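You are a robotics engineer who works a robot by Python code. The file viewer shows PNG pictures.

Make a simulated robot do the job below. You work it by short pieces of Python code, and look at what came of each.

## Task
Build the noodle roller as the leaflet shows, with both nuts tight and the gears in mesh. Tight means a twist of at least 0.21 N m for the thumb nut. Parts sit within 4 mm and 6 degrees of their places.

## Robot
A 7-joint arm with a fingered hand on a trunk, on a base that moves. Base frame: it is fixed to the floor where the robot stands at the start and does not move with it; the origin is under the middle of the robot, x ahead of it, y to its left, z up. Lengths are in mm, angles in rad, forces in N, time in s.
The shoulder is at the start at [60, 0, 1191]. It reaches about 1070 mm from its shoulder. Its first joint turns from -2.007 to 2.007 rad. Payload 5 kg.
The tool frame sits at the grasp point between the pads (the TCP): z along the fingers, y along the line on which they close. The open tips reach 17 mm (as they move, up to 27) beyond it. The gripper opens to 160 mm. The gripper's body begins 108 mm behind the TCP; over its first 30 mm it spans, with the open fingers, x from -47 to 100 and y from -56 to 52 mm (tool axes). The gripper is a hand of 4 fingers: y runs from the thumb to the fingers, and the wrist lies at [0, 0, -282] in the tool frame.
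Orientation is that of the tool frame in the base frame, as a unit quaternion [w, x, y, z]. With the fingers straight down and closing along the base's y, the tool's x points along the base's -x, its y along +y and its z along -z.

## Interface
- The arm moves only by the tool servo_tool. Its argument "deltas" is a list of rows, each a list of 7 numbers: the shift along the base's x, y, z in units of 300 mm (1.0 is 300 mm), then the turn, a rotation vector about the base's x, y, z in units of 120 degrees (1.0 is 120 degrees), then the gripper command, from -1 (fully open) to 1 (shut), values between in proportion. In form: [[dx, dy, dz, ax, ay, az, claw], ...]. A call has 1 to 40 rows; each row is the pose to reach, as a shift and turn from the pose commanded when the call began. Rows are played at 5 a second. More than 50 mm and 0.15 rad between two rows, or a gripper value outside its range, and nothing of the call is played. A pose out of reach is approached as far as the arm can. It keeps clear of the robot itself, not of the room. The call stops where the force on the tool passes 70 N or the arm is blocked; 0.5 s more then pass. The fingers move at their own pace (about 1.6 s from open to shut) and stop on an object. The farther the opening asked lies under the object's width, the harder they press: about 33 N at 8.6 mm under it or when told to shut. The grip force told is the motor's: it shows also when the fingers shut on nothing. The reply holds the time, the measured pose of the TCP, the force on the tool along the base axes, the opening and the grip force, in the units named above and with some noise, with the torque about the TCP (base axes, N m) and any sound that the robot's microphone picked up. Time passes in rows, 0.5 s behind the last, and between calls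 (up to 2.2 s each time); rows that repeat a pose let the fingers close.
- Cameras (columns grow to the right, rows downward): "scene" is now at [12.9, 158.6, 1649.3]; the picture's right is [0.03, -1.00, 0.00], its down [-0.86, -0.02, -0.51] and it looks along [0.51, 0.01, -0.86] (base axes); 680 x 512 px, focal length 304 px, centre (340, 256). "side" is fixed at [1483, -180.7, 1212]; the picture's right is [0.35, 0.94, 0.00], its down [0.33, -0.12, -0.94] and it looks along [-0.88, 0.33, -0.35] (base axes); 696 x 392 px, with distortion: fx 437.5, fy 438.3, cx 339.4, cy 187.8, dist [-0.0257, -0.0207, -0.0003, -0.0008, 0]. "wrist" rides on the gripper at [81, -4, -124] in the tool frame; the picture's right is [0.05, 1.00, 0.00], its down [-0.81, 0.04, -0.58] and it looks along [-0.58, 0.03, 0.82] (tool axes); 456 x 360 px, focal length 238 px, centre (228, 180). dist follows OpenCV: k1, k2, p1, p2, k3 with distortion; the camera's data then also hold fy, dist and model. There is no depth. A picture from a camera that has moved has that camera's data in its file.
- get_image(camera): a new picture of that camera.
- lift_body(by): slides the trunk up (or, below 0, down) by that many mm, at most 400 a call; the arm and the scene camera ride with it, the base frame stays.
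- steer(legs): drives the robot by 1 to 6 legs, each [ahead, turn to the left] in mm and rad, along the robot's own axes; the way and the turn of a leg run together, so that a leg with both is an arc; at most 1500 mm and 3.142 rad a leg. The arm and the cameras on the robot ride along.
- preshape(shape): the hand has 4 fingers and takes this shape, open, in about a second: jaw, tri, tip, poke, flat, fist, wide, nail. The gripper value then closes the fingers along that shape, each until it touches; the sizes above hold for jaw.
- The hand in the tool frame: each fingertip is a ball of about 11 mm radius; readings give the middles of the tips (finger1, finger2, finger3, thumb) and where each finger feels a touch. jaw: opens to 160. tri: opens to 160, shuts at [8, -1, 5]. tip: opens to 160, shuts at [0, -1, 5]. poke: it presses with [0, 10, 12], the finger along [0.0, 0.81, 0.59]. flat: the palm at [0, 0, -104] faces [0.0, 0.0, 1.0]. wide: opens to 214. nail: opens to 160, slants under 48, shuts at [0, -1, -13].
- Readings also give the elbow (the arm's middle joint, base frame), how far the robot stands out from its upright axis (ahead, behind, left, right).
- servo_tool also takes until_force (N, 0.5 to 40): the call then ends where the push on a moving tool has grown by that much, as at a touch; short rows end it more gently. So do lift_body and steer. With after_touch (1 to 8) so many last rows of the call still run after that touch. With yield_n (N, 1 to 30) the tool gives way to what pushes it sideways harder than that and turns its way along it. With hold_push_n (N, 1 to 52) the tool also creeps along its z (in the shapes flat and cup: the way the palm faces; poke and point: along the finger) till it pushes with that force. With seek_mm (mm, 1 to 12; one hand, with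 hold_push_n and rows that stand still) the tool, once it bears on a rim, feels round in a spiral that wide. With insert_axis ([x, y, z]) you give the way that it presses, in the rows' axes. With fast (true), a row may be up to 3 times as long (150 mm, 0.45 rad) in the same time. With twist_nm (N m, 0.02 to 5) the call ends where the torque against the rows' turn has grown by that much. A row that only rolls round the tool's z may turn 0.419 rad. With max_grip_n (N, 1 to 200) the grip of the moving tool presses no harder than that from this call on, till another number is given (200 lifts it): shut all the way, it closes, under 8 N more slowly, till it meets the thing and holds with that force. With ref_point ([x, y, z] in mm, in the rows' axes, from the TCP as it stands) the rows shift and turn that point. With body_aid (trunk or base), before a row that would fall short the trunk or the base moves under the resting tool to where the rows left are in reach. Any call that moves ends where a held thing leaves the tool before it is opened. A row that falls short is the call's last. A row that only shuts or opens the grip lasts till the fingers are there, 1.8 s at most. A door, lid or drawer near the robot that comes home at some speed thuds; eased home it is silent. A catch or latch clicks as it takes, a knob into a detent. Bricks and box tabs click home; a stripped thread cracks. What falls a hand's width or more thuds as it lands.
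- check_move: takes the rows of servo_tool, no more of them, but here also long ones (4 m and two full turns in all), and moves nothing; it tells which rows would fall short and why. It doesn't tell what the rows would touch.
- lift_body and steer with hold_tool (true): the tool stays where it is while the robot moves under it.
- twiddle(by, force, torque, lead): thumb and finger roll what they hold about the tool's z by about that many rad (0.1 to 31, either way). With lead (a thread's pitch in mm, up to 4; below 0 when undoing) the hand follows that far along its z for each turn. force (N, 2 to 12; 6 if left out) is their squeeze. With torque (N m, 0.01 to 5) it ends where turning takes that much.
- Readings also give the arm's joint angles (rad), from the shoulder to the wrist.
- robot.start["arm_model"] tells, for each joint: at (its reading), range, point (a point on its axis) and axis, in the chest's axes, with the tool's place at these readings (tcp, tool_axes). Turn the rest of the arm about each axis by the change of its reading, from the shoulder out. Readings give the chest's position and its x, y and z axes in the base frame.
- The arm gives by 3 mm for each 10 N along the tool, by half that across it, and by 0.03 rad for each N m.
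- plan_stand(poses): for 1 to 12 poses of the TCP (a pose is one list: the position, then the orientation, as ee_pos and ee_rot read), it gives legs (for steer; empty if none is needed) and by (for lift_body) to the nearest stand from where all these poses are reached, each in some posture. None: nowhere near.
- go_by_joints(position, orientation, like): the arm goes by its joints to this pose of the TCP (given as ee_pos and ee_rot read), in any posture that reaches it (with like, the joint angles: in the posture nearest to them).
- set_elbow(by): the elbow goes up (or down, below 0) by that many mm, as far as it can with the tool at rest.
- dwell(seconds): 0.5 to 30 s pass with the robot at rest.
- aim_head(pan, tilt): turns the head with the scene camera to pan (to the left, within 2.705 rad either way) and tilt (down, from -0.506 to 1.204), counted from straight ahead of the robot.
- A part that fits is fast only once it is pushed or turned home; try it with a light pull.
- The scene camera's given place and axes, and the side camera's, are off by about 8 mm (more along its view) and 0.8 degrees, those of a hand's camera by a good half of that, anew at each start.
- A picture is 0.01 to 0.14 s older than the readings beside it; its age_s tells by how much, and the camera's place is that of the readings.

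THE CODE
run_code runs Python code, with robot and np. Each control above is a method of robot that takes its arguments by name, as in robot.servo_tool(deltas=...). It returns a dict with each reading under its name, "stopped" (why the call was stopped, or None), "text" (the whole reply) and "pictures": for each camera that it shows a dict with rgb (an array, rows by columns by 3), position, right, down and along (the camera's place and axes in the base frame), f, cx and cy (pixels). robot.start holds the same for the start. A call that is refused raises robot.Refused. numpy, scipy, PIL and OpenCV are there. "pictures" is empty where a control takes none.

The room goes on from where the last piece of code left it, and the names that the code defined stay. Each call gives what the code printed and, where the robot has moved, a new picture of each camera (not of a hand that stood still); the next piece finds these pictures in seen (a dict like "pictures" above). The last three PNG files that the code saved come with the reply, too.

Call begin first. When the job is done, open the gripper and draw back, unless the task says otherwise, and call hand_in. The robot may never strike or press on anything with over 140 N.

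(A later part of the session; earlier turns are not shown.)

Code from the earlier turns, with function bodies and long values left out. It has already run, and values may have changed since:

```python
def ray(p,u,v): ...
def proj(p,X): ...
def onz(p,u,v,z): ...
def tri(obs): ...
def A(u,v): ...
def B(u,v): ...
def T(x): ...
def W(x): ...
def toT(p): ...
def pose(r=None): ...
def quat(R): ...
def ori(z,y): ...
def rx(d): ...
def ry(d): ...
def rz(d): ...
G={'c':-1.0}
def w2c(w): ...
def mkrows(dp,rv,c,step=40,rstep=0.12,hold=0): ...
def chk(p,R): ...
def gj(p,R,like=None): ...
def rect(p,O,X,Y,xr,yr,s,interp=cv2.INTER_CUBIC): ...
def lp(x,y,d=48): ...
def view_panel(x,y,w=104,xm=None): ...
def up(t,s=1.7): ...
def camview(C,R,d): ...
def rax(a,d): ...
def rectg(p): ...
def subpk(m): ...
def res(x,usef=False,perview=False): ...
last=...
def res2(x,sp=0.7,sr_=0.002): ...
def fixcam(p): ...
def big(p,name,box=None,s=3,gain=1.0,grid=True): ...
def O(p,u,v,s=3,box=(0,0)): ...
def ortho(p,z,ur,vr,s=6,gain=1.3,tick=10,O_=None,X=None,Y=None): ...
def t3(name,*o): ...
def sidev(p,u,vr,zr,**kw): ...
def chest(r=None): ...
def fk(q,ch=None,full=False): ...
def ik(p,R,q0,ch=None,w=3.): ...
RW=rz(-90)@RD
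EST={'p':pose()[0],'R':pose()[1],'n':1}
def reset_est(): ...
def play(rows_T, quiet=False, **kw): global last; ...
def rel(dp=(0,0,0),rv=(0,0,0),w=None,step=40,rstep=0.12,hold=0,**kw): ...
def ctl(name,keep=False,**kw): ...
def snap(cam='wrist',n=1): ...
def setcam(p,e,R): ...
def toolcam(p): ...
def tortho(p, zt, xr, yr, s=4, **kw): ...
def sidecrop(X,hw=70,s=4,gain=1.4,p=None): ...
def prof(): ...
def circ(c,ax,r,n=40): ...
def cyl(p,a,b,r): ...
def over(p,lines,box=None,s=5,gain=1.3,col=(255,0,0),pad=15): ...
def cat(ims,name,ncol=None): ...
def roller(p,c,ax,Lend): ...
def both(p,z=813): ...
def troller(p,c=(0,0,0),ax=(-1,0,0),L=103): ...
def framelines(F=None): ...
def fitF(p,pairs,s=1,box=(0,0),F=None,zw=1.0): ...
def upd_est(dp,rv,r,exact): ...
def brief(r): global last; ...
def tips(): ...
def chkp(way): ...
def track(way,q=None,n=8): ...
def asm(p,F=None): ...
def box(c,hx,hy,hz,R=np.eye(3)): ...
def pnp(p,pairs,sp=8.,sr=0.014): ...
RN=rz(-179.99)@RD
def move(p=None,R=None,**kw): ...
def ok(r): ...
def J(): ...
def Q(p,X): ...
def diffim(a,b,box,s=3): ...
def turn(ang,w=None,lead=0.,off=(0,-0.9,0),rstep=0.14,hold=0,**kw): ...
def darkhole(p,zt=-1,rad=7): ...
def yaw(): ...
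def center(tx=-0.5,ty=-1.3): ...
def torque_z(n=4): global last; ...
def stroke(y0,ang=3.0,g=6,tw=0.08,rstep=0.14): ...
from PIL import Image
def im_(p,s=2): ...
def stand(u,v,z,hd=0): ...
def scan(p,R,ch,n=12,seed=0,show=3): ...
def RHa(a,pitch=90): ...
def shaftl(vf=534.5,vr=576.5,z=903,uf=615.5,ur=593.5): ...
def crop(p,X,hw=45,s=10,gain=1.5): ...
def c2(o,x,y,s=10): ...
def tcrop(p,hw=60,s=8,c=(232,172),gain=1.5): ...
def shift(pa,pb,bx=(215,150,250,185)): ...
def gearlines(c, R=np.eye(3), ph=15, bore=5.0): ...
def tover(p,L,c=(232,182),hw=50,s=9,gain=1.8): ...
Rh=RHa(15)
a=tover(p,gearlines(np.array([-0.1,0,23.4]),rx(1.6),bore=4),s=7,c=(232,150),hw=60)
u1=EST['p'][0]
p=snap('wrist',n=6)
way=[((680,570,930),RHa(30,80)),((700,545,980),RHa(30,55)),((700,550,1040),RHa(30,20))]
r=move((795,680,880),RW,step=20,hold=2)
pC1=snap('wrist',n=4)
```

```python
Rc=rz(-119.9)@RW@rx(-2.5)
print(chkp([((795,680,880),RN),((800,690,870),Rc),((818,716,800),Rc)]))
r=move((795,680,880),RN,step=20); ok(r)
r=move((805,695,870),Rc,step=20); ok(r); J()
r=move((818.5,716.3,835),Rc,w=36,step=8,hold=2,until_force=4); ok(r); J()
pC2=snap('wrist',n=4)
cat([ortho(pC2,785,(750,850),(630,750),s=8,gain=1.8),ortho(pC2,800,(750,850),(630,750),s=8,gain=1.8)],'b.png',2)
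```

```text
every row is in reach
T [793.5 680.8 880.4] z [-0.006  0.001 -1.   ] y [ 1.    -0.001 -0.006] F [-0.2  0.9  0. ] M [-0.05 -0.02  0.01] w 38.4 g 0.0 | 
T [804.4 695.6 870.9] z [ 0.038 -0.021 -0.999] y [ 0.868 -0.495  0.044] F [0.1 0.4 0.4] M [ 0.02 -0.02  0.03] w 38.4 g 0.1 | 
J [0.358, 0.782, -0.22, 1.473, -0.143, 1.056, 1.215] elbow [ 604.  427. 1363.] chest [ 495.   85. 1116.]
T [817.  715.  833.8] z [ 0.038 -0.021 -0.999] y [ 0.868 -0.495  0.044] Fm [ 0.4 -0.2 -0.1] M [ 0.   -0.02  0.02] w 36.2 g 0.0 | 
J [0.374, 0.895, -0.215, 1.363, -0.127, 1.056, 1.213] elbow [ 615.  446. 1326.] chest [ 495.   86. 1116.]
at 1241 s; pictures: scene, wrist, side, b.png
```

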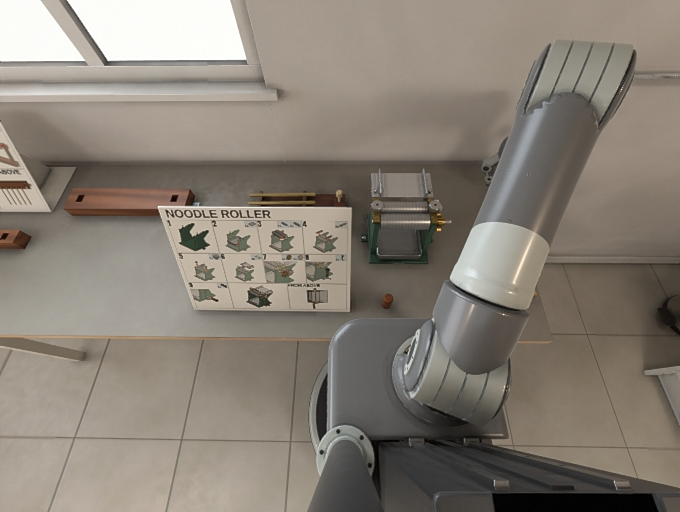

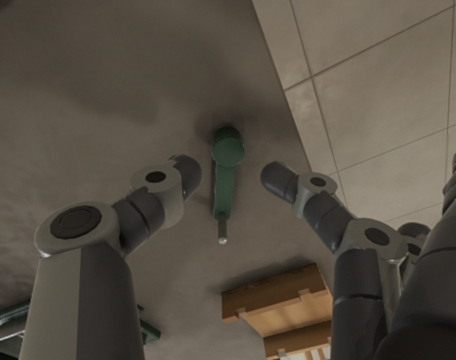

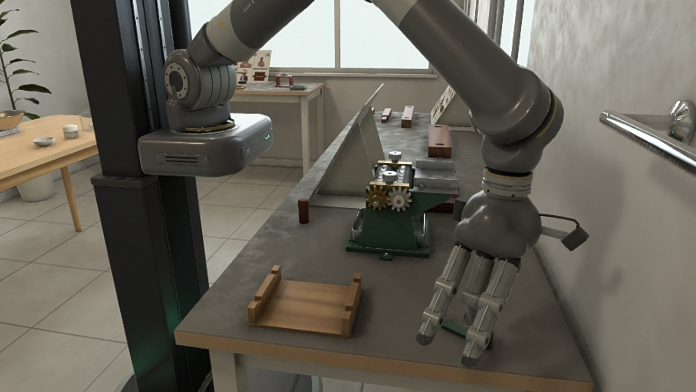

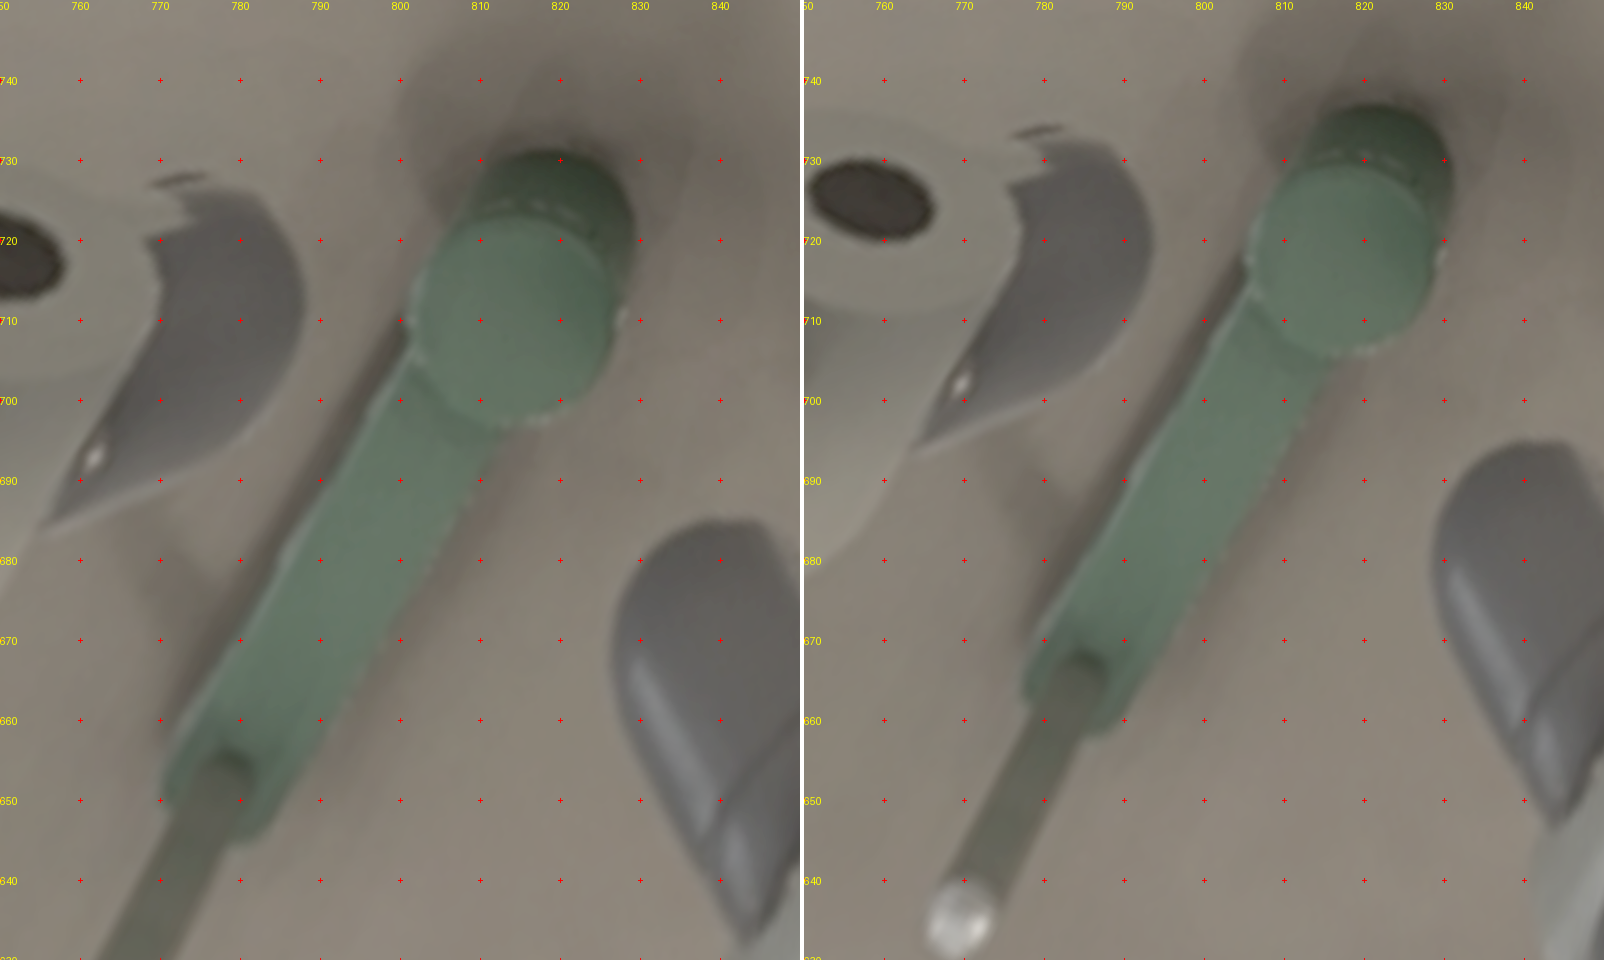

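```python
Rc=rz(-120.6)@RW@rx(-2.5)
tp=np.array([817.3,717.5,792.0])-Rc@np.array([0,-0.6,5])
r=move((tp[0],tp[1],806),Rc,w=34,step=6,until_force=3); ok(r)
r=rel((0,0,-12),step=1.0,until_force=2.5)
zt0=EST['p'][2]
r=rel((0,0,1.2),hold=1)
r=rel(w=0,hold=10,max_grip_n=6); tips()
r=rel(w=0,hold=5,max_grip_n=22); tips()
p0=snap('wrist',n=4); P0c=EST['p'].copy(); R0c=EST['R'].copy()
r=rel((0,0,8),step=1.5,hold=3); ok(r)
pa=snap('wrist',n=4)
r=ctl('dwell',seconds=6)
pb=snap('wrist',n=4)
cat([tcrop(q_,hw=70,s=4,c=(228,215),gain=2) for q_ in (p0,pa,pb)],'a.png',3)
```

```text
T [817.5 718.1 805.8] z [ 0.038 -0.024 -0.999] y [ 0.863 -0.504  0.045] F [-0.1  0.7  0.1] M [-0.03  0.02  0.03] w 33.9 g 0.1 | 
T [817.3 718.6 798.9] z [ 0.038 -0.024 -0.999] y [ 0.863 -0.504  0.045] F [-0.7 -0.4 -0.2] M [0.   0.01 0.01] w 33.9 g 0.1 | touch: [-, -, -, [1.5, -32.5, 19.5]] / stopped in row 8: force
T [817.8 716.6 801. ] z [ 0.038 -0.024 -0.999] y [ 0.863 -0.504  0.045] F [ 0.1 -0.6 -0.6] M [ 0.04 -0.05  0.  ] w 34.9 g 0.1 | 
T [817.7 716.8 801.2] z [ 0.038 -0.024 -0.999] y [ 0.863 -0.504  0.045] Fm [-0.3  0.1 -0.1] M [-0.01 -0.01  0.  ] w 19.6 g 5.9 | touch: [-, [-0.3, 11.5, 5.7], -, [1.0, -12.6, 5.1]]
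tips [[30.3, 94.2, 5.1], [0.2, 20.5, 6.3], [-29.8, 94.9, 3.9], [-0.4, -22.2, 3.8]]
T [817.7 716.7 800.9] z [ 0.038 -0.024 -0.999] y [ 0.863 -0.504  0.045] Fm [-0.1 -0.   0.1] M [-0.    0.04 -0.01] w 19.6 g 22.3 | touch: [-, [1.5, 11.7, 5.0], -, [0.7, -12.1, 4.3]]
tips [[29.9, 95.4, 3.6], [0.2, 19.3, 5.7], [-29.8, 94.9, 3.9], [-0.2, -22.1, 3.6]]
T [818.2 718.6 808.2] z [ 0.038 -0.024 -0.999] y [ 0.863 -0.504  0.045] Fm [-0.4  0.3 -1.1] M [0.02 0.   0.  ] w 19.6 g 22.0 | touch: [-, [0.8, 12.2, 4.9], -, [0.8, -12.0, 3.2]]
T [818.2 718.6 808.2] z [ 0.038 -0.024 -0.999] y [ 0.863 -0.504  0.045] Fm [ 0.1  0.  -1.1] M [ 0.04 -0.01 -0.03] w 19.6 g 21.7 | touch: [-, [1.1, 12.3, 5.8], -, [0.7, -12.2, 4.2]]
at 1258 s; pictures: scene, wrist, side, a.png
```

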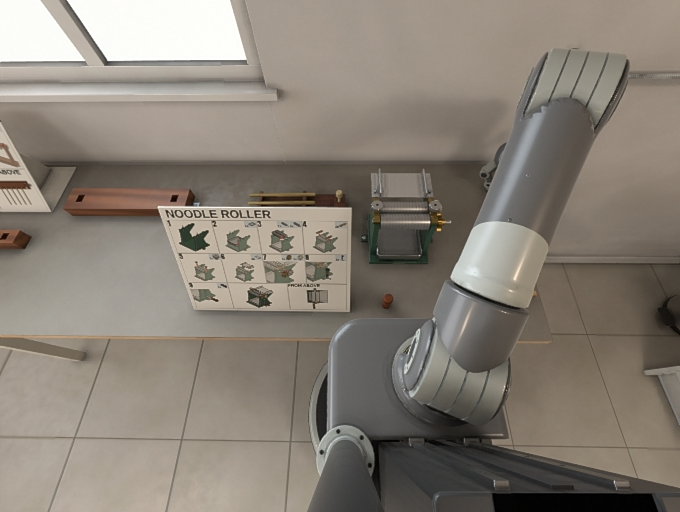

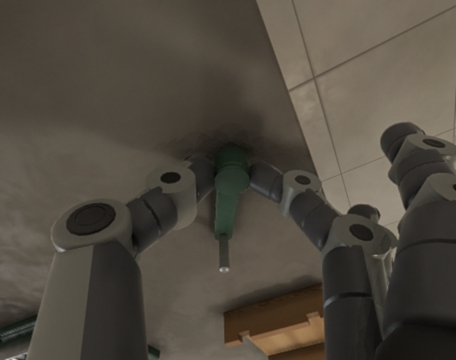

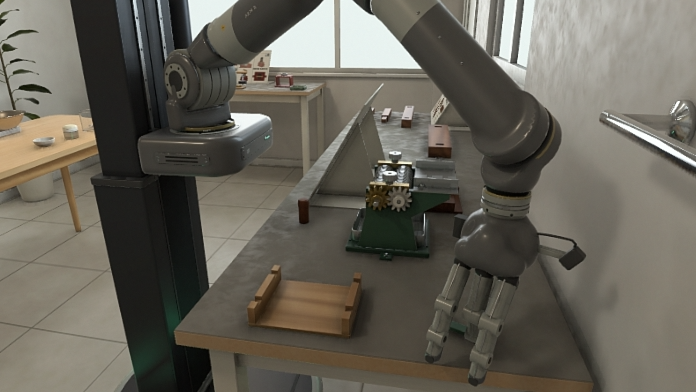

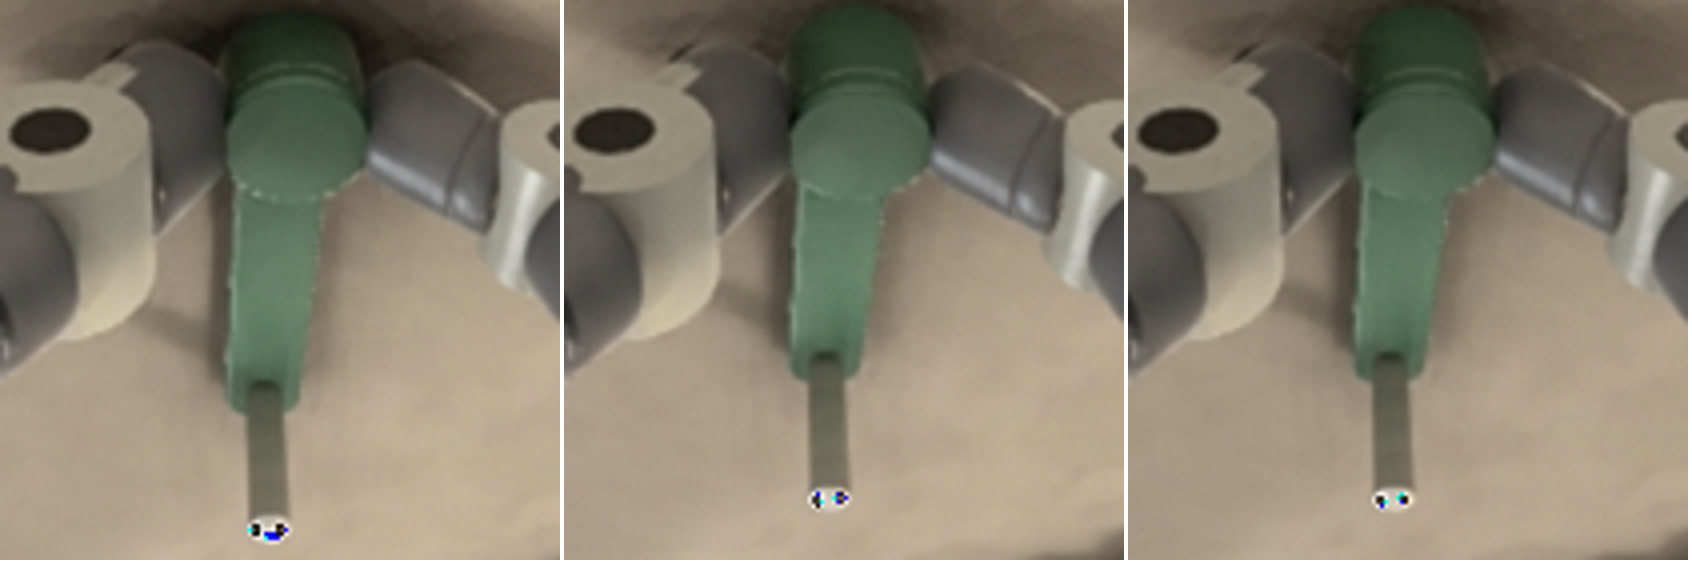

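```python
def tcrop(p,hw=60,s=8,c=(232,172),gain=1.5):
    return Image.fromarray(np.clip(p['rgb'].astype(float)*gain,0,255).astype(np.uint8)).crop((c[0]-hw,c[1]-hw,c[0]+hw,c[1]+hw)).resize((2*hw*s,2*hw*s),Image.BICUBIC)
r=rel((0,0,-11),step=1.0,until_force=4)
r=rel(w=0,hold=6,max_grip_n=40); tips()
p0=snap('wrist',n=4); P0c=EST['p'].copy(); R0c=EST['R'].copy(); print(P0c)
r=rel((0,0,7),step=1.0,hold=8); ok(r)
pa=snap('wrist',n=4)
r=ctl('dwell',seconds=4)
pb=snap('wrist',n=4)
cat([tcrop(q_,hw=70,s=4,c=(228,215),gain=2) for q_ in (p0,pa,pb)],'a.png',3)
```

```text
T [817.4 717.  800. ] z [ 0.037 -0.025 -0.999] y [ 0.858 -0.511  0.045] F [-0.1 -0.5 -0.1] M [-0.02 -0.   -0.01] w 19.8 g 21.7 | touch: [-, [1.1, 11.8, 5.0], -, [0.4, -11.8, 4.4]] / stopped in row 11: force
T [817.6 717.  799.8] z [ 0.037 -0.025 -0.999] y [ 0.858 -0.511  0.045] Fm [-0.4 -0.4  0.2] M [-0.02 -0.01  0.01] w 19.4 g 33.2 | touch: [-, [0.4, 12.1, 4.3], -, [0.7, -12.4, 3.7]]
tips [[29.9, 95.4, 3.6], [0.2, 19.3, 5.7], [-29.8, 94.9, 3.9], [-1.0, -21.5, 3.0]]
[817.745 717.524 799.933]
T [817.6 718.3 806.8] z [ 0.037 -0.023 -0.999] y [ 0.858 -0.511  0.043] Fm [ 0.   0.1 -1.1] M [ 0.03 -0.04 -0.04] w 19.4 g 33.2 | touch: [-, [1.1, 12.0, 4.8], -, [0.4, -12.1, 4.5]]
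T [817.6 718.3 806.8] z [ 0.037 -0.023 -0.999] y [ 0.858 -0.511  0.043] Fm [-0.1 -0.2 -1.1] M [0.02 0.   0.03] w 19.4 g 33.2 | touch: [-, [0.9, 12.4, 4.6], -, [0.8, -12.2, 3.6]]
at 1270 s; pictures: scene, wrist, side, a.png
```

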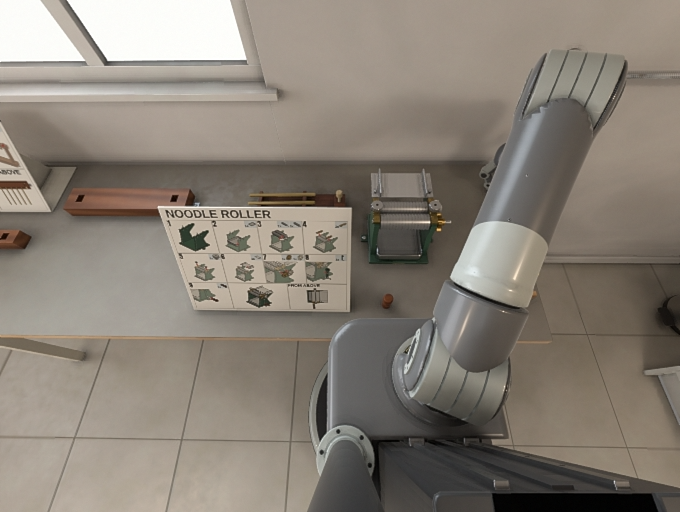

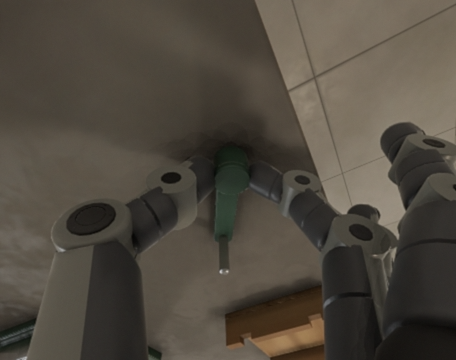

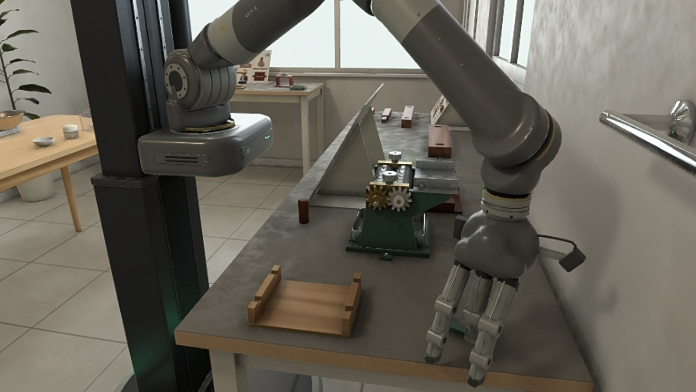

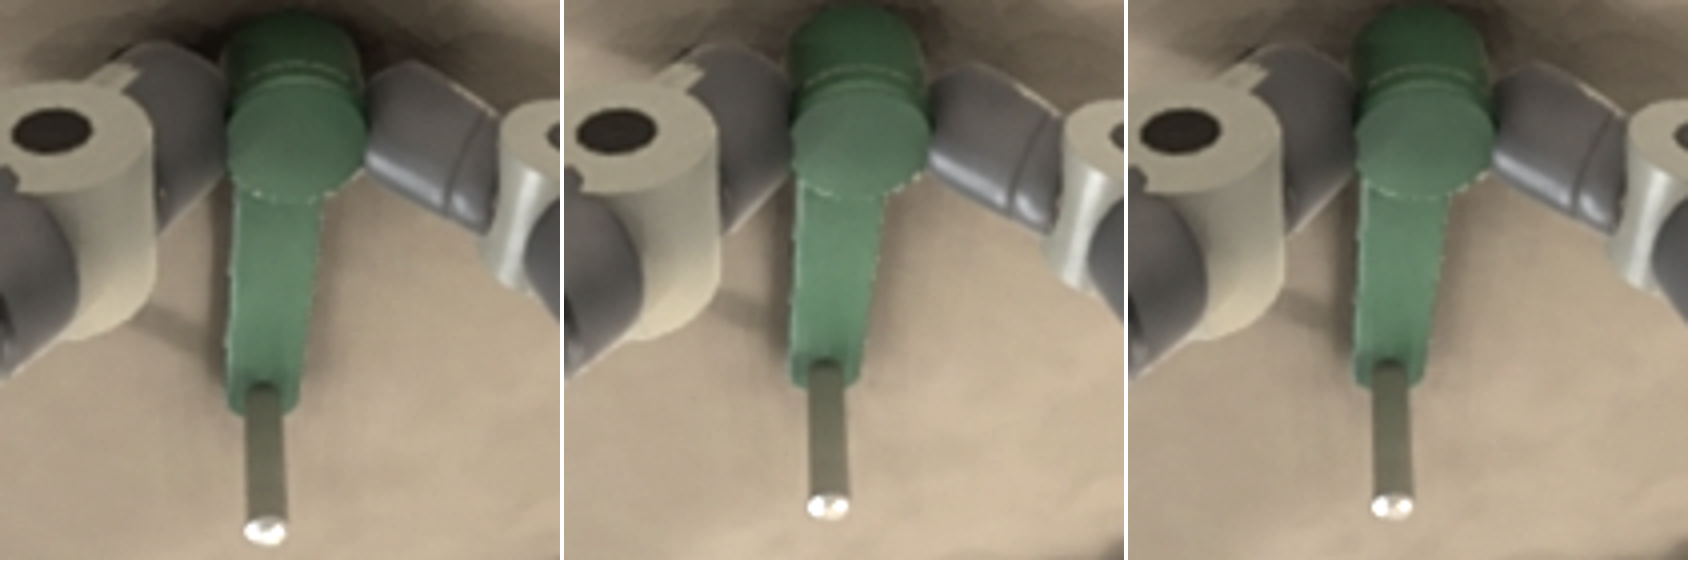

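```python
r=rel((0,0,-10),step=1.0,until_force=4)
r=rel(w=36,hold=5)
r=rel((0,0,35),step=10); ok(r)
r=ctl('preshape',shape='tri'); G['c']=-1
r=rel(w=36,hold=9); tips()
Rc=rz(-120.6)@RW@rx(-2.0)
tp=np.array([817.3,717.5,792.0])-Rc@np.array([14,-0.6,5])
r=move((tp[0],tp[1],822),Rc,step=6,until_force=3,hold=2); ok(r)
p=snap('wrist',n=4)
print(EST['R'].T@(np.array([817.3,717.5,800])-EST['p']))
cat([tortho(p,EST['p'][2]-800,(-70,50),(-45,45),s=8,gain=2),im_(p,2)],'a.png',2)
```

```text
T [817.1 717.1 800.8] z [ 0.04  -0.023 -0.999] y [ 0.858 -0.511  0.046] F [-0.8 -1.   0.9] M [-0.03 -0.02  0.03] w 19.8 g 32.5 | touch: [-, [0.3, 13.2, 5.4], -, [1.1, -11.3, 3.8]] / stopped in row 10: force
T [817.2 717.3 800.6] z [ 0.038 -0.021 -0.999] y [ 0.857 -0.513  0.044] Fm [-0.3 -0.1  0.3] M [-0.03 -0.04  0.02] w 37.2 g 0.1 | 
T [817.4 717.  835.2] z [ 0.038 -0.021 -0.999] y [ 0.857 -0.513  0.044] F [-0.6  0.9 -0.1] M [ 0.06  0.01 -0.01] w 37.2 g 0.0 | 
T [817.2 717.9 835. ] z [ 0.037 -0.023 -0.999] y [ 0.857 -0.513  0.043] F [-0.1 -0.3  0.1] M [-0.01 -0.02  0.01] w 159.4 g 0.0 | 
T [817.2 717.9 835.1] z [ 0.038 -0.021 -0.999] y [ 0.857 -0.513  0.044] Fm [ 0.1  0.2 -0.1] M [-0.01 -0.03  0.  ] w 35.9 g 0.0 | 
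tips [[29.4, 27.9, 5.5], [0.0, 28.2, 5.9], [-30.0, 118.5, -10.0], [0.1, -30.9, 4.1]]
T [810.6 704.8 821.5] z [ 0.027 -0.024 -0.999] y [ 0.863 -0.504  0.035] Fm [-0.1  0.3  0.2] M [0.03 0.01 0.02] w 35.8 g 0.1 | 
[14.177 -1.248 21.77 ]
at 1282 s; pictures: scene, wrist, side, a.png
```

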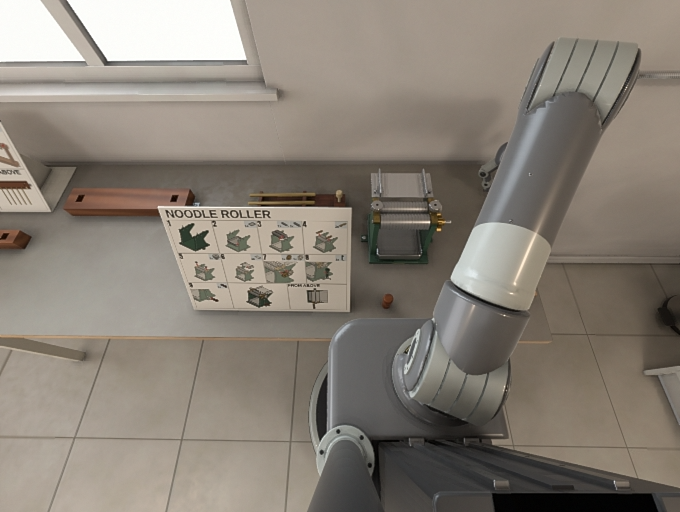

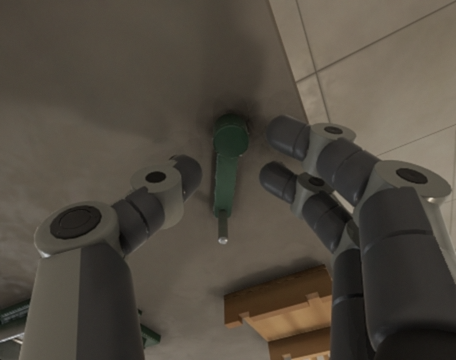

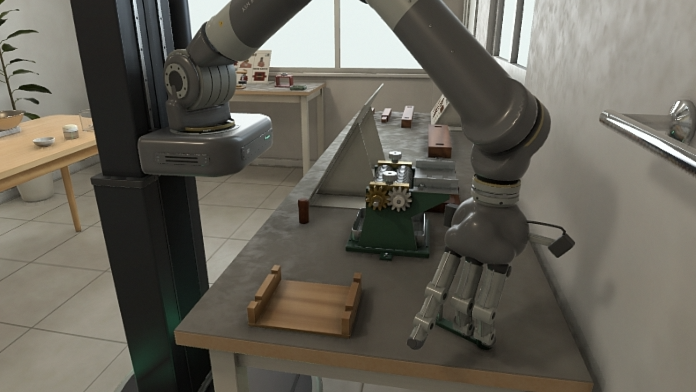

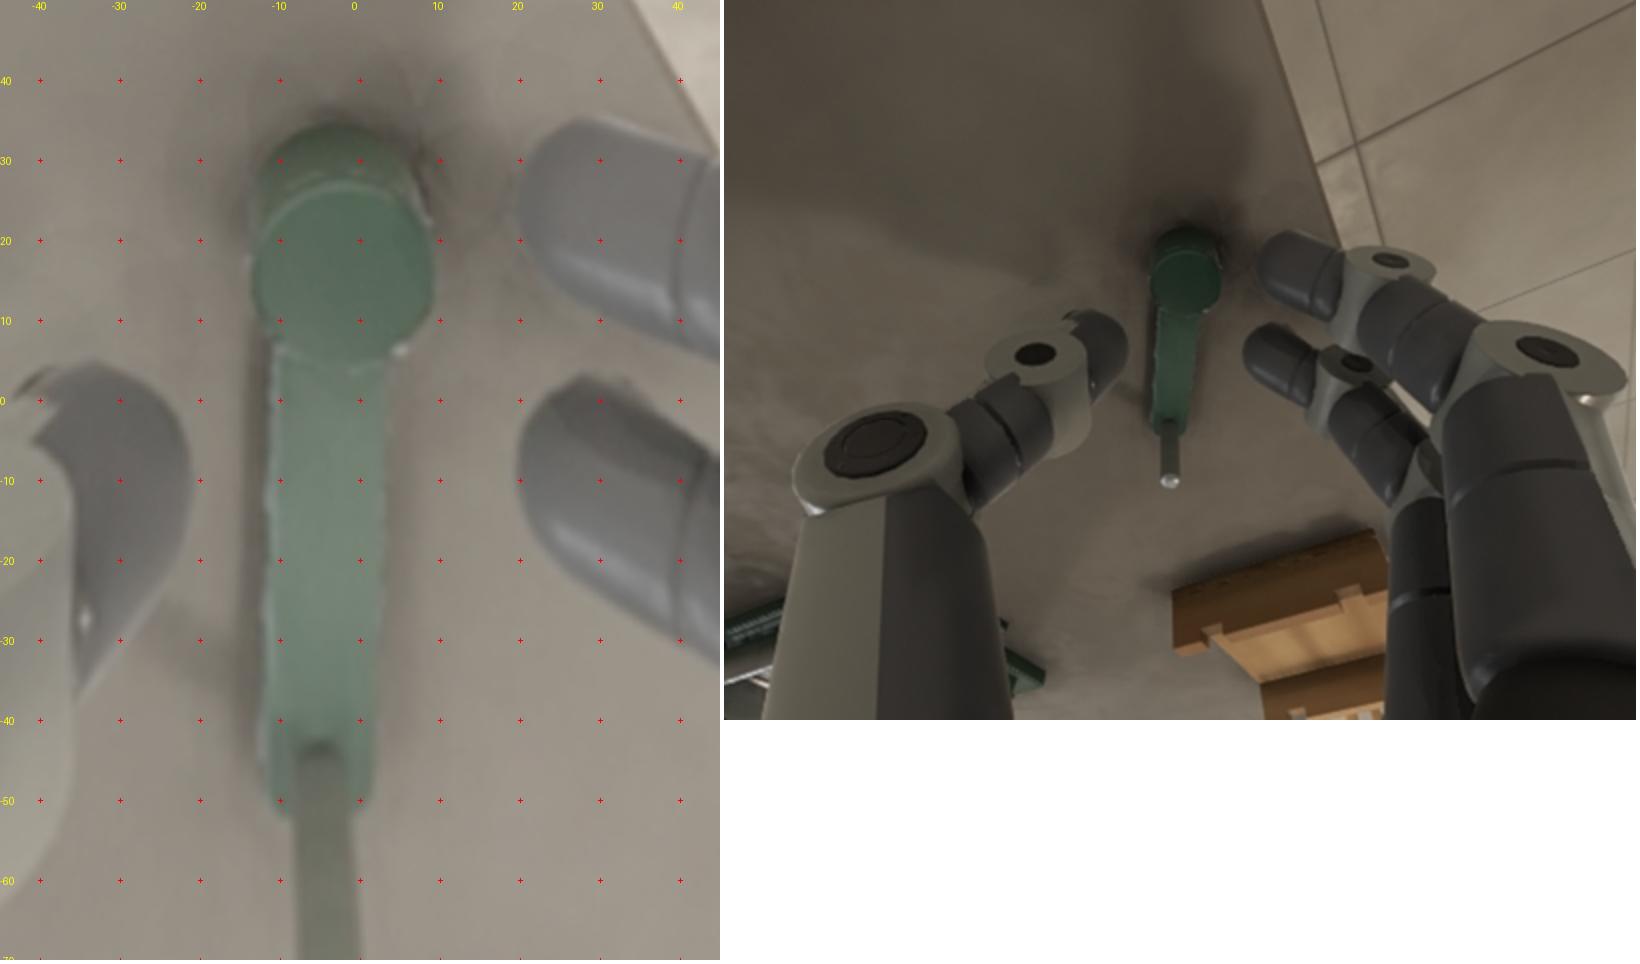

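```python
r=rel(1.3*Rc[:,0]-0.6*Rc[:,1]+[0,0,-16],step=5,until_force=3); ok(r)
r=rel((0,0,-12),step=1.0,until_force=2.5)
r=rel((0,0,1.2),hold=1)
r=rel(w=0,hold=11,max_grip_n=5); tips()
p0=snap('wrist',n=4)
r=rel(w=0,hold=5,max_grip_n=20); tips()
p1=snap('wrist',n=4); P0c=EST['p'].copy(); R0c=EST['R'].copy(); print(P0c)
r=rel((0,0,7),step=1.0,hold=8); ok(r)
pa=snap('wrist',n=4); tips()
cat([tcrop(q_,hw=75,s=4,c=(230,195),gain=2) for q_ in (p0,p1,pa)],'a.png',3)
```

```text
T [811.1 706.8 805.6] z [ 0.028 -0.022 -0.999] y [ 0.861 -0.507  0.036] F [-0.8  0.1  0.2] M [0.02 0.02 0.01] w 35.8 g 0.1 | 
T [810.6 706.5 799.7] z [ 0.03  -0.024 -0.999] y [ 0.862 -0.506  0.038] F [-0.3 -0.2  1. ] M [0.01 0.02 0.02] w 35.8 g 0.0 | touch: [-, -, -, [5.1, -33.8, 18.7]] / stopped in row 9: force
T [809.8 707.  800.3] z [ 0.03  -0.024 -0.999] y [ 0.862 -0.506  0.038] F [ 0.  -0.4 -0.4] M [-0.01  0.03 -0.02] w 35.8 g 0.0 | 
T [809.7 707.1 800.2] z [ 0.03  -0.024 -0.999] y [ 0.862 -0.506  0.038] Fm [-0.1  0.1 -0.1] M [-0.    0.02  0.  ] w 7.6 g 3.7 | touch: [[24.0, 7.2, 6.1], [5.8, 7.6, 6.1], -, [6.9, -10.5, 3.9]]
tips [[30.6, 13.5, 6.0], [0.2, 13.9, 6.6], [-29.5, 106.6, -2.7], [-0.7, -16.5, 4.1]]
T [809.7 707.1 800.1] z [ 0.03  -0.024 -0.999] y [ 0.862 -0.506  0.038] Fm [-0.1  0.   0.1] M [-0.02 -0.   -0.02] w 8.2 g 14.4 | touch: [[23.9, 8.0, 4.2], [5.1, 6.3, 6.4], -, [6.6, -9.5, 2.5]]
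tips [[30.0, 11.8, 5.9], [-0.1, 12.6, 5.9], [-30.4, 95.2, 4.2], [0.3, -15.6, 3.2]]
[810.264 706.82  800.551]
T [810.7 706.5 808.3] z [ 0.03  -0.024 -0.999] y [ 0.862 -0.506  0.038] Fm [ 0.1  0.4 -1.2] M [ 0.01 -0.    0.  ] w 7.7 g 20.5 | touch: [[25.5, 7.0, 5.7], [5.2, 6.2, 5.1], -, [6.4, -8.0, 2.7]]
tips [[30.0, 11.8, 5.9], [0.0, 12.6, 5.5], [-29.6, 93.9, 4.8], [0.1, -15.5, 3.4]]
at 1294 s; pictures: scene, wrist, side, a.png
```

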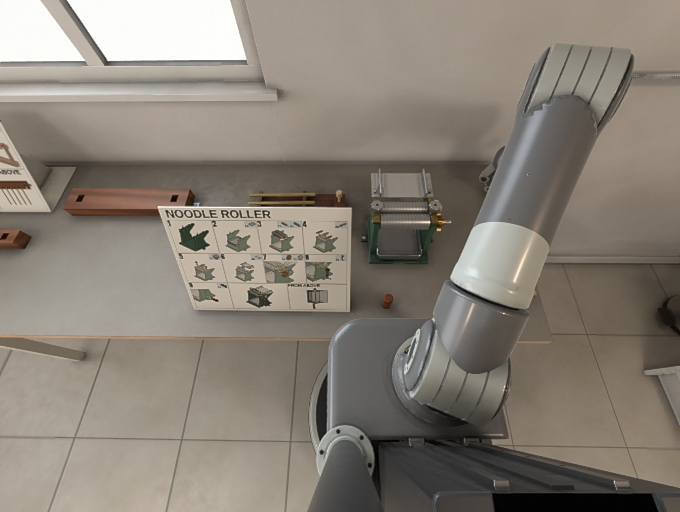

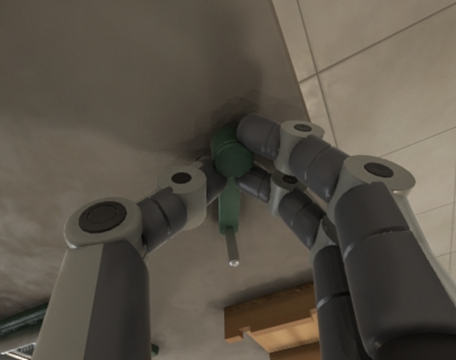

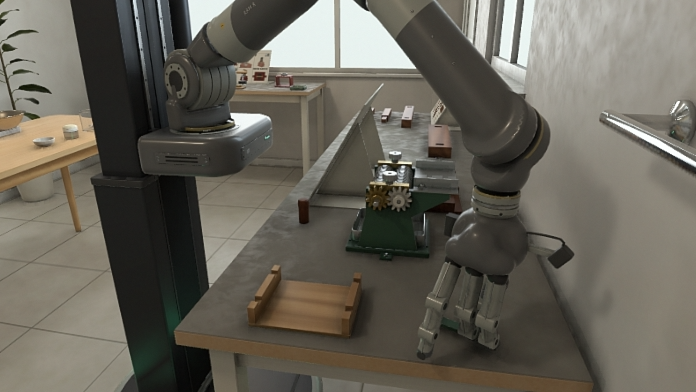

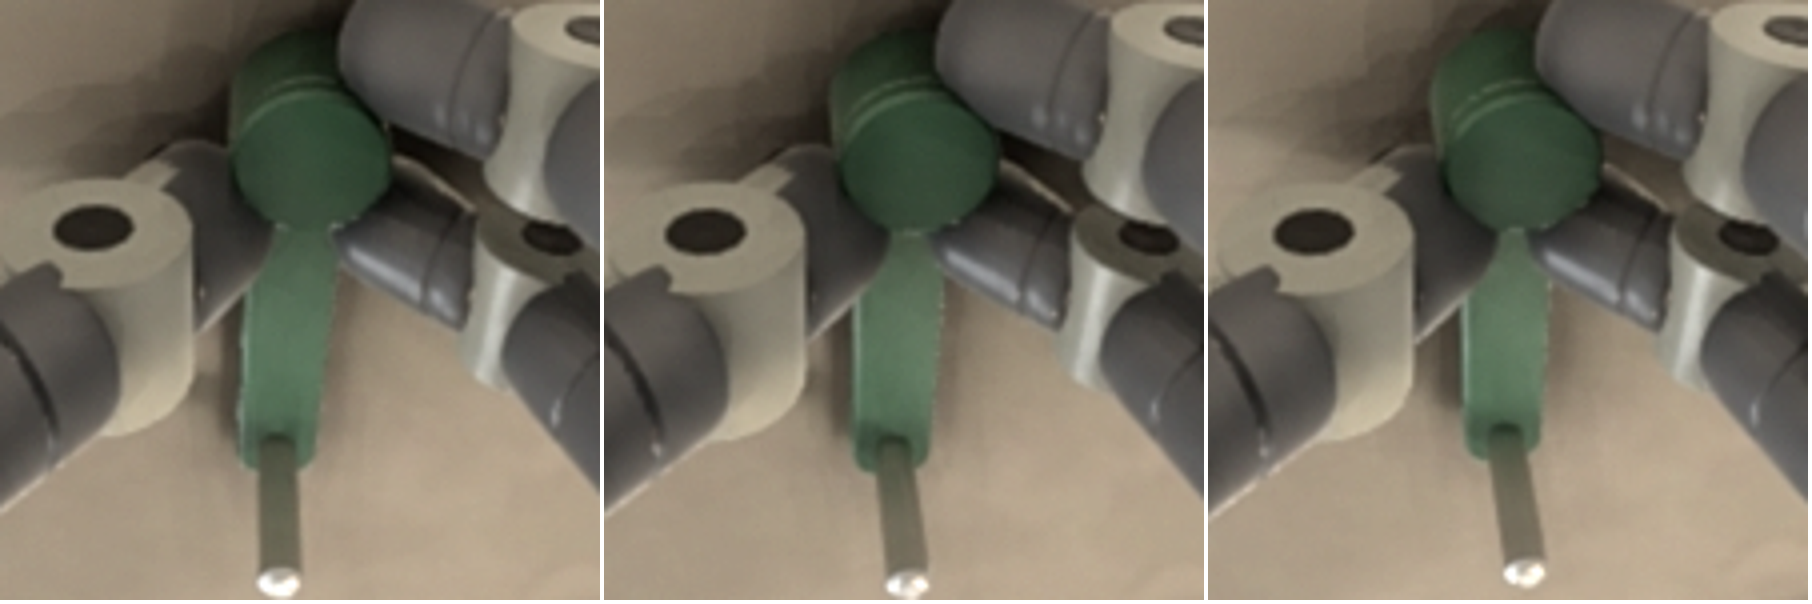

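```python
def cranklines(c,R=np.eye(3),H=20.7):
    # c: centre of the bore's mouth in the tool frame; R[:,2] along the bore, away from the hand; arm along -R[:,0]
    L=[]; t=np.linspace(0,2*np.pi,49)
    for z_,r_,x_ in ((0,12,0),(-H,11.5,0),(-6,4,-75),(-37,3.6,-75)):
        L.append(np.c_[x_+r_*np.cos(t),r_*np.sin(t),np.full(49,z_)]@R.T+c)
    L.append(np.array([[-9,8,-6],[-78,8,-6],[-83,4,-6],[-83,-4,-6],[-78,-8,-6],[-9,-8,-6]])@R.T+c)
    return L
r=rel((0,0,12),step=3,hold=2)
pb=snap('wrist',n=4)
r=rel((-25,-10,0),step=6,hold=2)
r=ctl('dwell',seconds=8); tips()
pc=snap('wrist',n=6)
CL=cranklines(np.array([14,-2,20.7]),rx(2))
cat([over(toolcam(q_),CL,(195,115,275,280),6,2.2) for q_ in (p0,pb,pc)],'a.png',3)
```

```text
T [810.9 706.  819.5] z [ 0.03  -0.024 -0.999] y [ 0.862 -0.506  0.038] Fm [ 0.2  0.4 -1.2] M [-0.01  0.01  0.02] w 7.7 g 20.4 | touch: [[25.1, 7.0, 4.9], [5.8, 6.2, 5.2], -, [6.8, -8.0, 3.2]]
T [785.7 696.9 820.9] z [ 0.03  -0.024 -0.999] y [ 0.862 -0.506  0.038] Fm [-0.4  0.1 -0.9] M [-0.03  0.03 -0.02] w 7.7 g 20.4 | touch: [[25.0, 6.8, 4.9], [4.5, 5.8, 5.7], -, [7.0, -8.0, 2.6]]
T [785.9 696.9 820.9] z [ 0.03  -0.024 -0.999] y [ 0.862 -0.506  0.038] Fm [-0.1 -0.  -1.2] M [ 0.05 -0.01  0.02] w 6.9 g 20.5 | touch: [[24.7, 5.3, 5.2], [5.1, 5.5, 4.9], -, [6.5, -9.9, 3.4]]
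tips [[30.2, 12.4, 5.1], [0.0, 12.6, 5.5], [-29.6, 93.9, 4.8], [0.1, -15.5, 3.4]]
at 1305 s; pictures: scene, wrist, side, a.png
```

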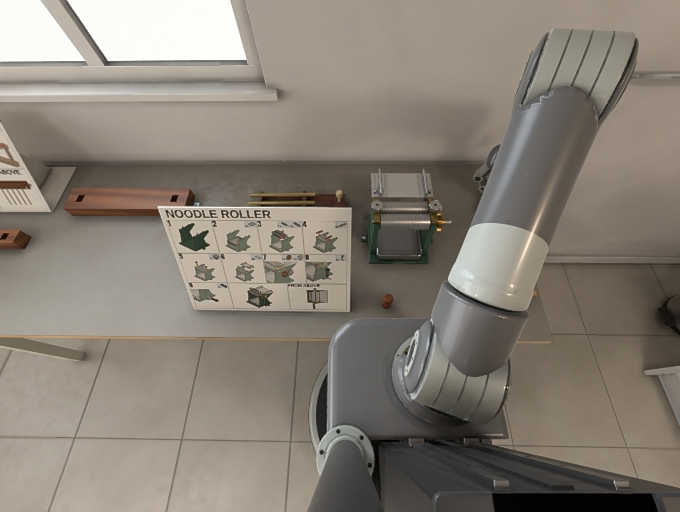

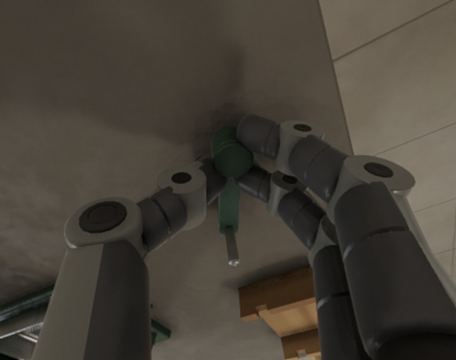

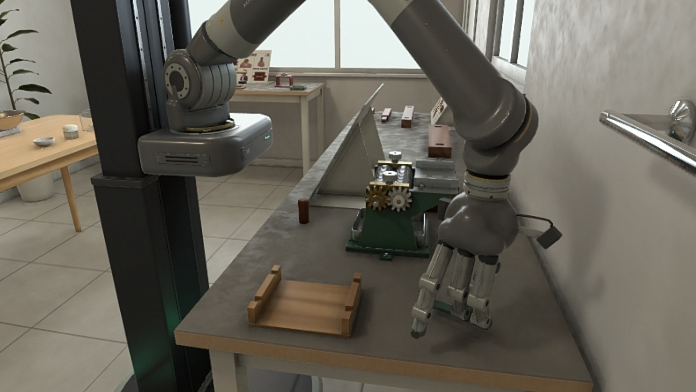

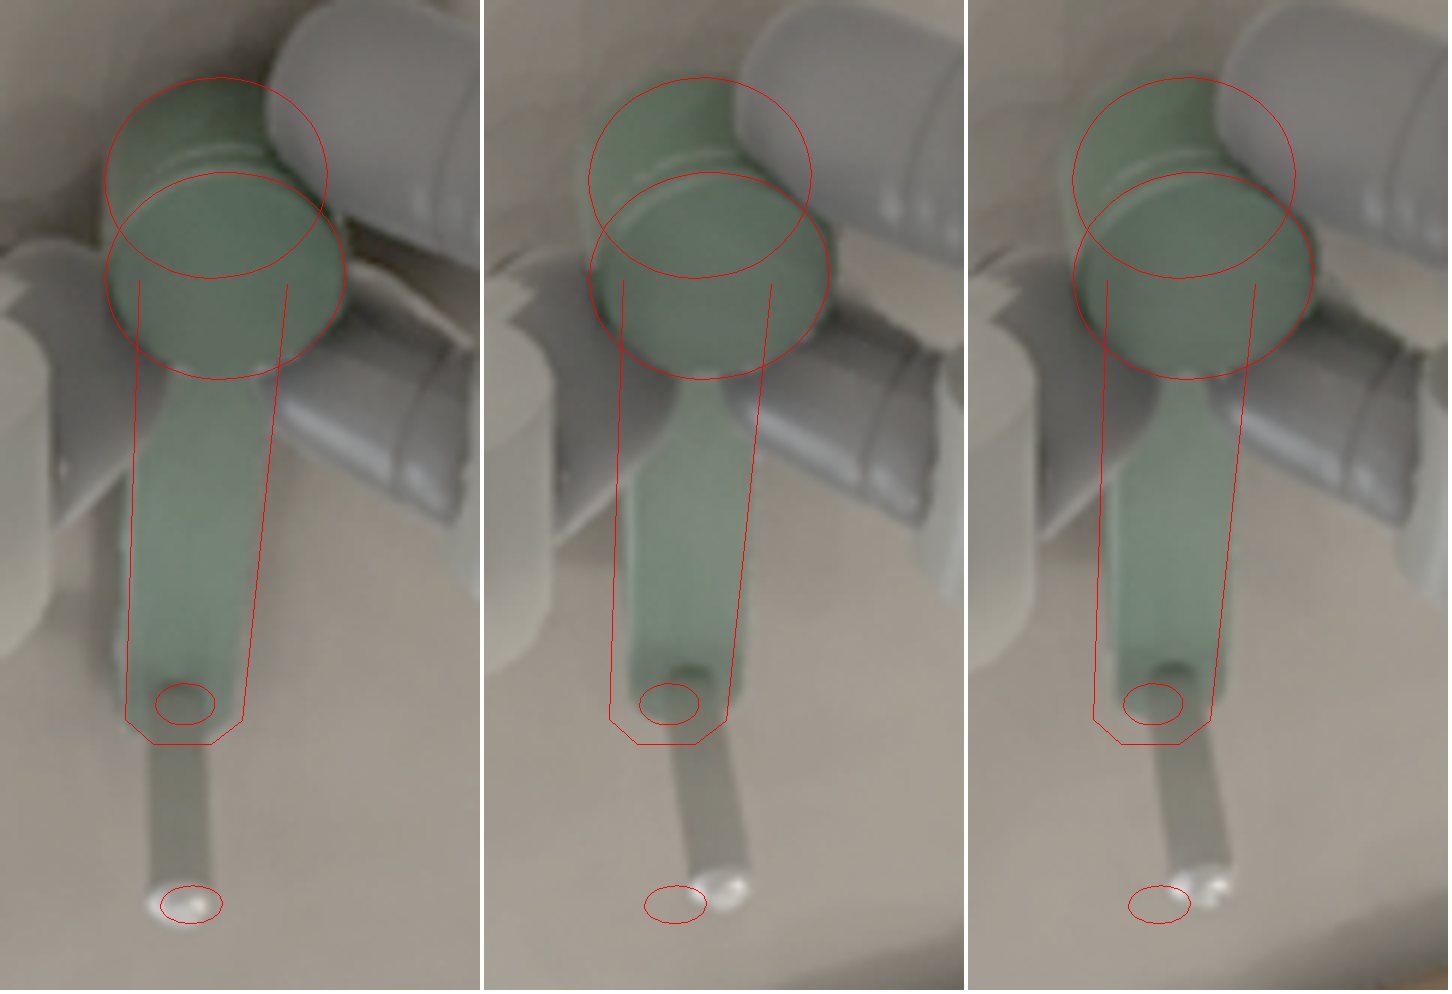

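```python
r=move((770,670,850),RN,step=8,rstep=0.05); ok(r)
r=move((740,640,880),RW,step=8,rstep=0.06); ok(r); J()
pa=snap('wrist',n=3)
r=move((720,560,1000),RHa(90,25),step=12,rstep=0.05); ok(r); J()
r=ctl('set_elbow',by=1340-last['elbow'][2]); print(r['stopped']); J(); reset_est()
way=[((705,540,970),RHa(90,55)),((690,535,930),RHa(90,80)),((675,535,905),RHa(90))]
print(chkp(way+[((610,535,890),RHa(90))]))
for p_,R_ in way:
    r=move(p_,R_,step=10,rstep=0.05); ok(r); J()
pb=snap('wrist',n=6); tips()
cat([over(toolcam(q_),CL,(195,115,275,280),6,2.2) for q_ in (pc,pa,pb)],'a.png',3)
```

```text
T [771.5 670.5 848.5] z [ 0.001  0.002 -1.   ] y [1.    0.    0.001] F [-0.1  0.5 -0.8] M [-0.04  0.02  0.01] w 6.8 g 20.1 | touch: [[25.4, 5.4, 4.7], [4.8, 6.0, 4.6], -, [7.3, -9.4, 3.5]]
T [738.2 639.7 880. ] z [-0.001 -0.002 -1.   ] y [-0.002  1.    -0.002] F [-0.6 -0.7 -1.7] M [-0.02 -0.02  0.04] w 6.8 g 20.0 | touch: [[24.4, 6.0, 4.8], [5.1, 6.0, 5.4], -, [6.4, -9.0, 1.9]]
J [0.71, 0.611, 0.304, 1.778, -0.482, 0.923, -0.524] elbow [ 648.  345. 1413.] chest [ 495.   86. 1116.]
T [720.2 559.3 999.8] z [-0.424  0.002 -0.906] y [0.001 1.    0.001] F [ 0.1 -0.7 -1. ] M [-0.01  0.01 -0.01] w 6.7 g 20.2 | touch: [[25.4, 6.0, 4.5], [4.7, 6.4, 5.3], -, [6.9, -9.0, 3.3]]
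J [1.096, 0.466, 0.485, 1.766, -0.26, 1.443, -1.103] elbow [ 666.  260. 1442.] chest [ 495.   86. 1116.]
T [719.7 559.2 999.7] z [-0.424  0.002 -0.906] y [0.001 1.    0.001] F [ 0.1  0.1 -0.5] M [0.   0.   0.03] w 6.3 g 20.0 | touch: [[25.7, 6.8, 5.0], [5.2, 6.7, 5.4], -, [7.1, -9.5, 2.8]]
None
J [1.614, 0.916, 1.356, 1.768, -0.948, 1.56, -0.586] elbow [ 809.  176. 1346.] chest [ 495.   86. 1116.]
every row is in reach
T [706.2 540.5 970.7] z [-0.819 -0.001 -0.573] y [-0.001  1.     0.001] F [ 0.   0.1 -0.3] M [ 0.02 -0.01 -0.03] w 6.6 g 19.9 | touch: [[24.8, 6.3, 3.8], [4.5, 6.5, 6.0], -, [7.7, -8.8, 2.9]]
J [1.634, 1.229, 1.274, 1.632, -0.826, 1.778, -0.852] elbow [ 863.  165. 1236.] chest [ 495.   86. 1117.]
T [689.2 535.8 929.7] z [-0.985 -0.006 -0.174] y [-0.005  1.    -0.005] F [ 0.3  0.2 -0.5] M [ 0.02  0.01 -0.03] w 6.6 g 20.1 | touch: [[25.2, 5.4, 3.9], [4.9, 6.0, 6.1], -, [7.3, -9.2, 3.2]]
J [1.597, 1.522, 1.182, 1.485, -0.778, 1.988, -1.051] elbow [ 883.  179. 1122.] chest [ 496.   86. 1118.]
T [674.4 534.5 904.8] z [-1.    -0.003  0.002] y [-0.003  1.     0.004] F [-0.4  0.7 -0.9] M [-0.03 -0.02 -0.02] w 6.6 g 19.6 | touch: [[24.7, 6.0, 4.3], [5.8, 6.1, 5.8], -, [7.2, -9.1, 3.1]]
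J [1.58, 1.648, 1.154, 1.436, -0.764, 2.063, -1.126] elbow [ 877.  186. 1065.] chest [ 495.   87. 1112.]
tips [[30.2, 12.4, 5.1], [0.5, 11.3, 6.2], [-29.6, 93.9, 4.8], [0.1, -15.5, 3.4]]
at 1325 s; pictures: scene, wrist, side, a.png
```

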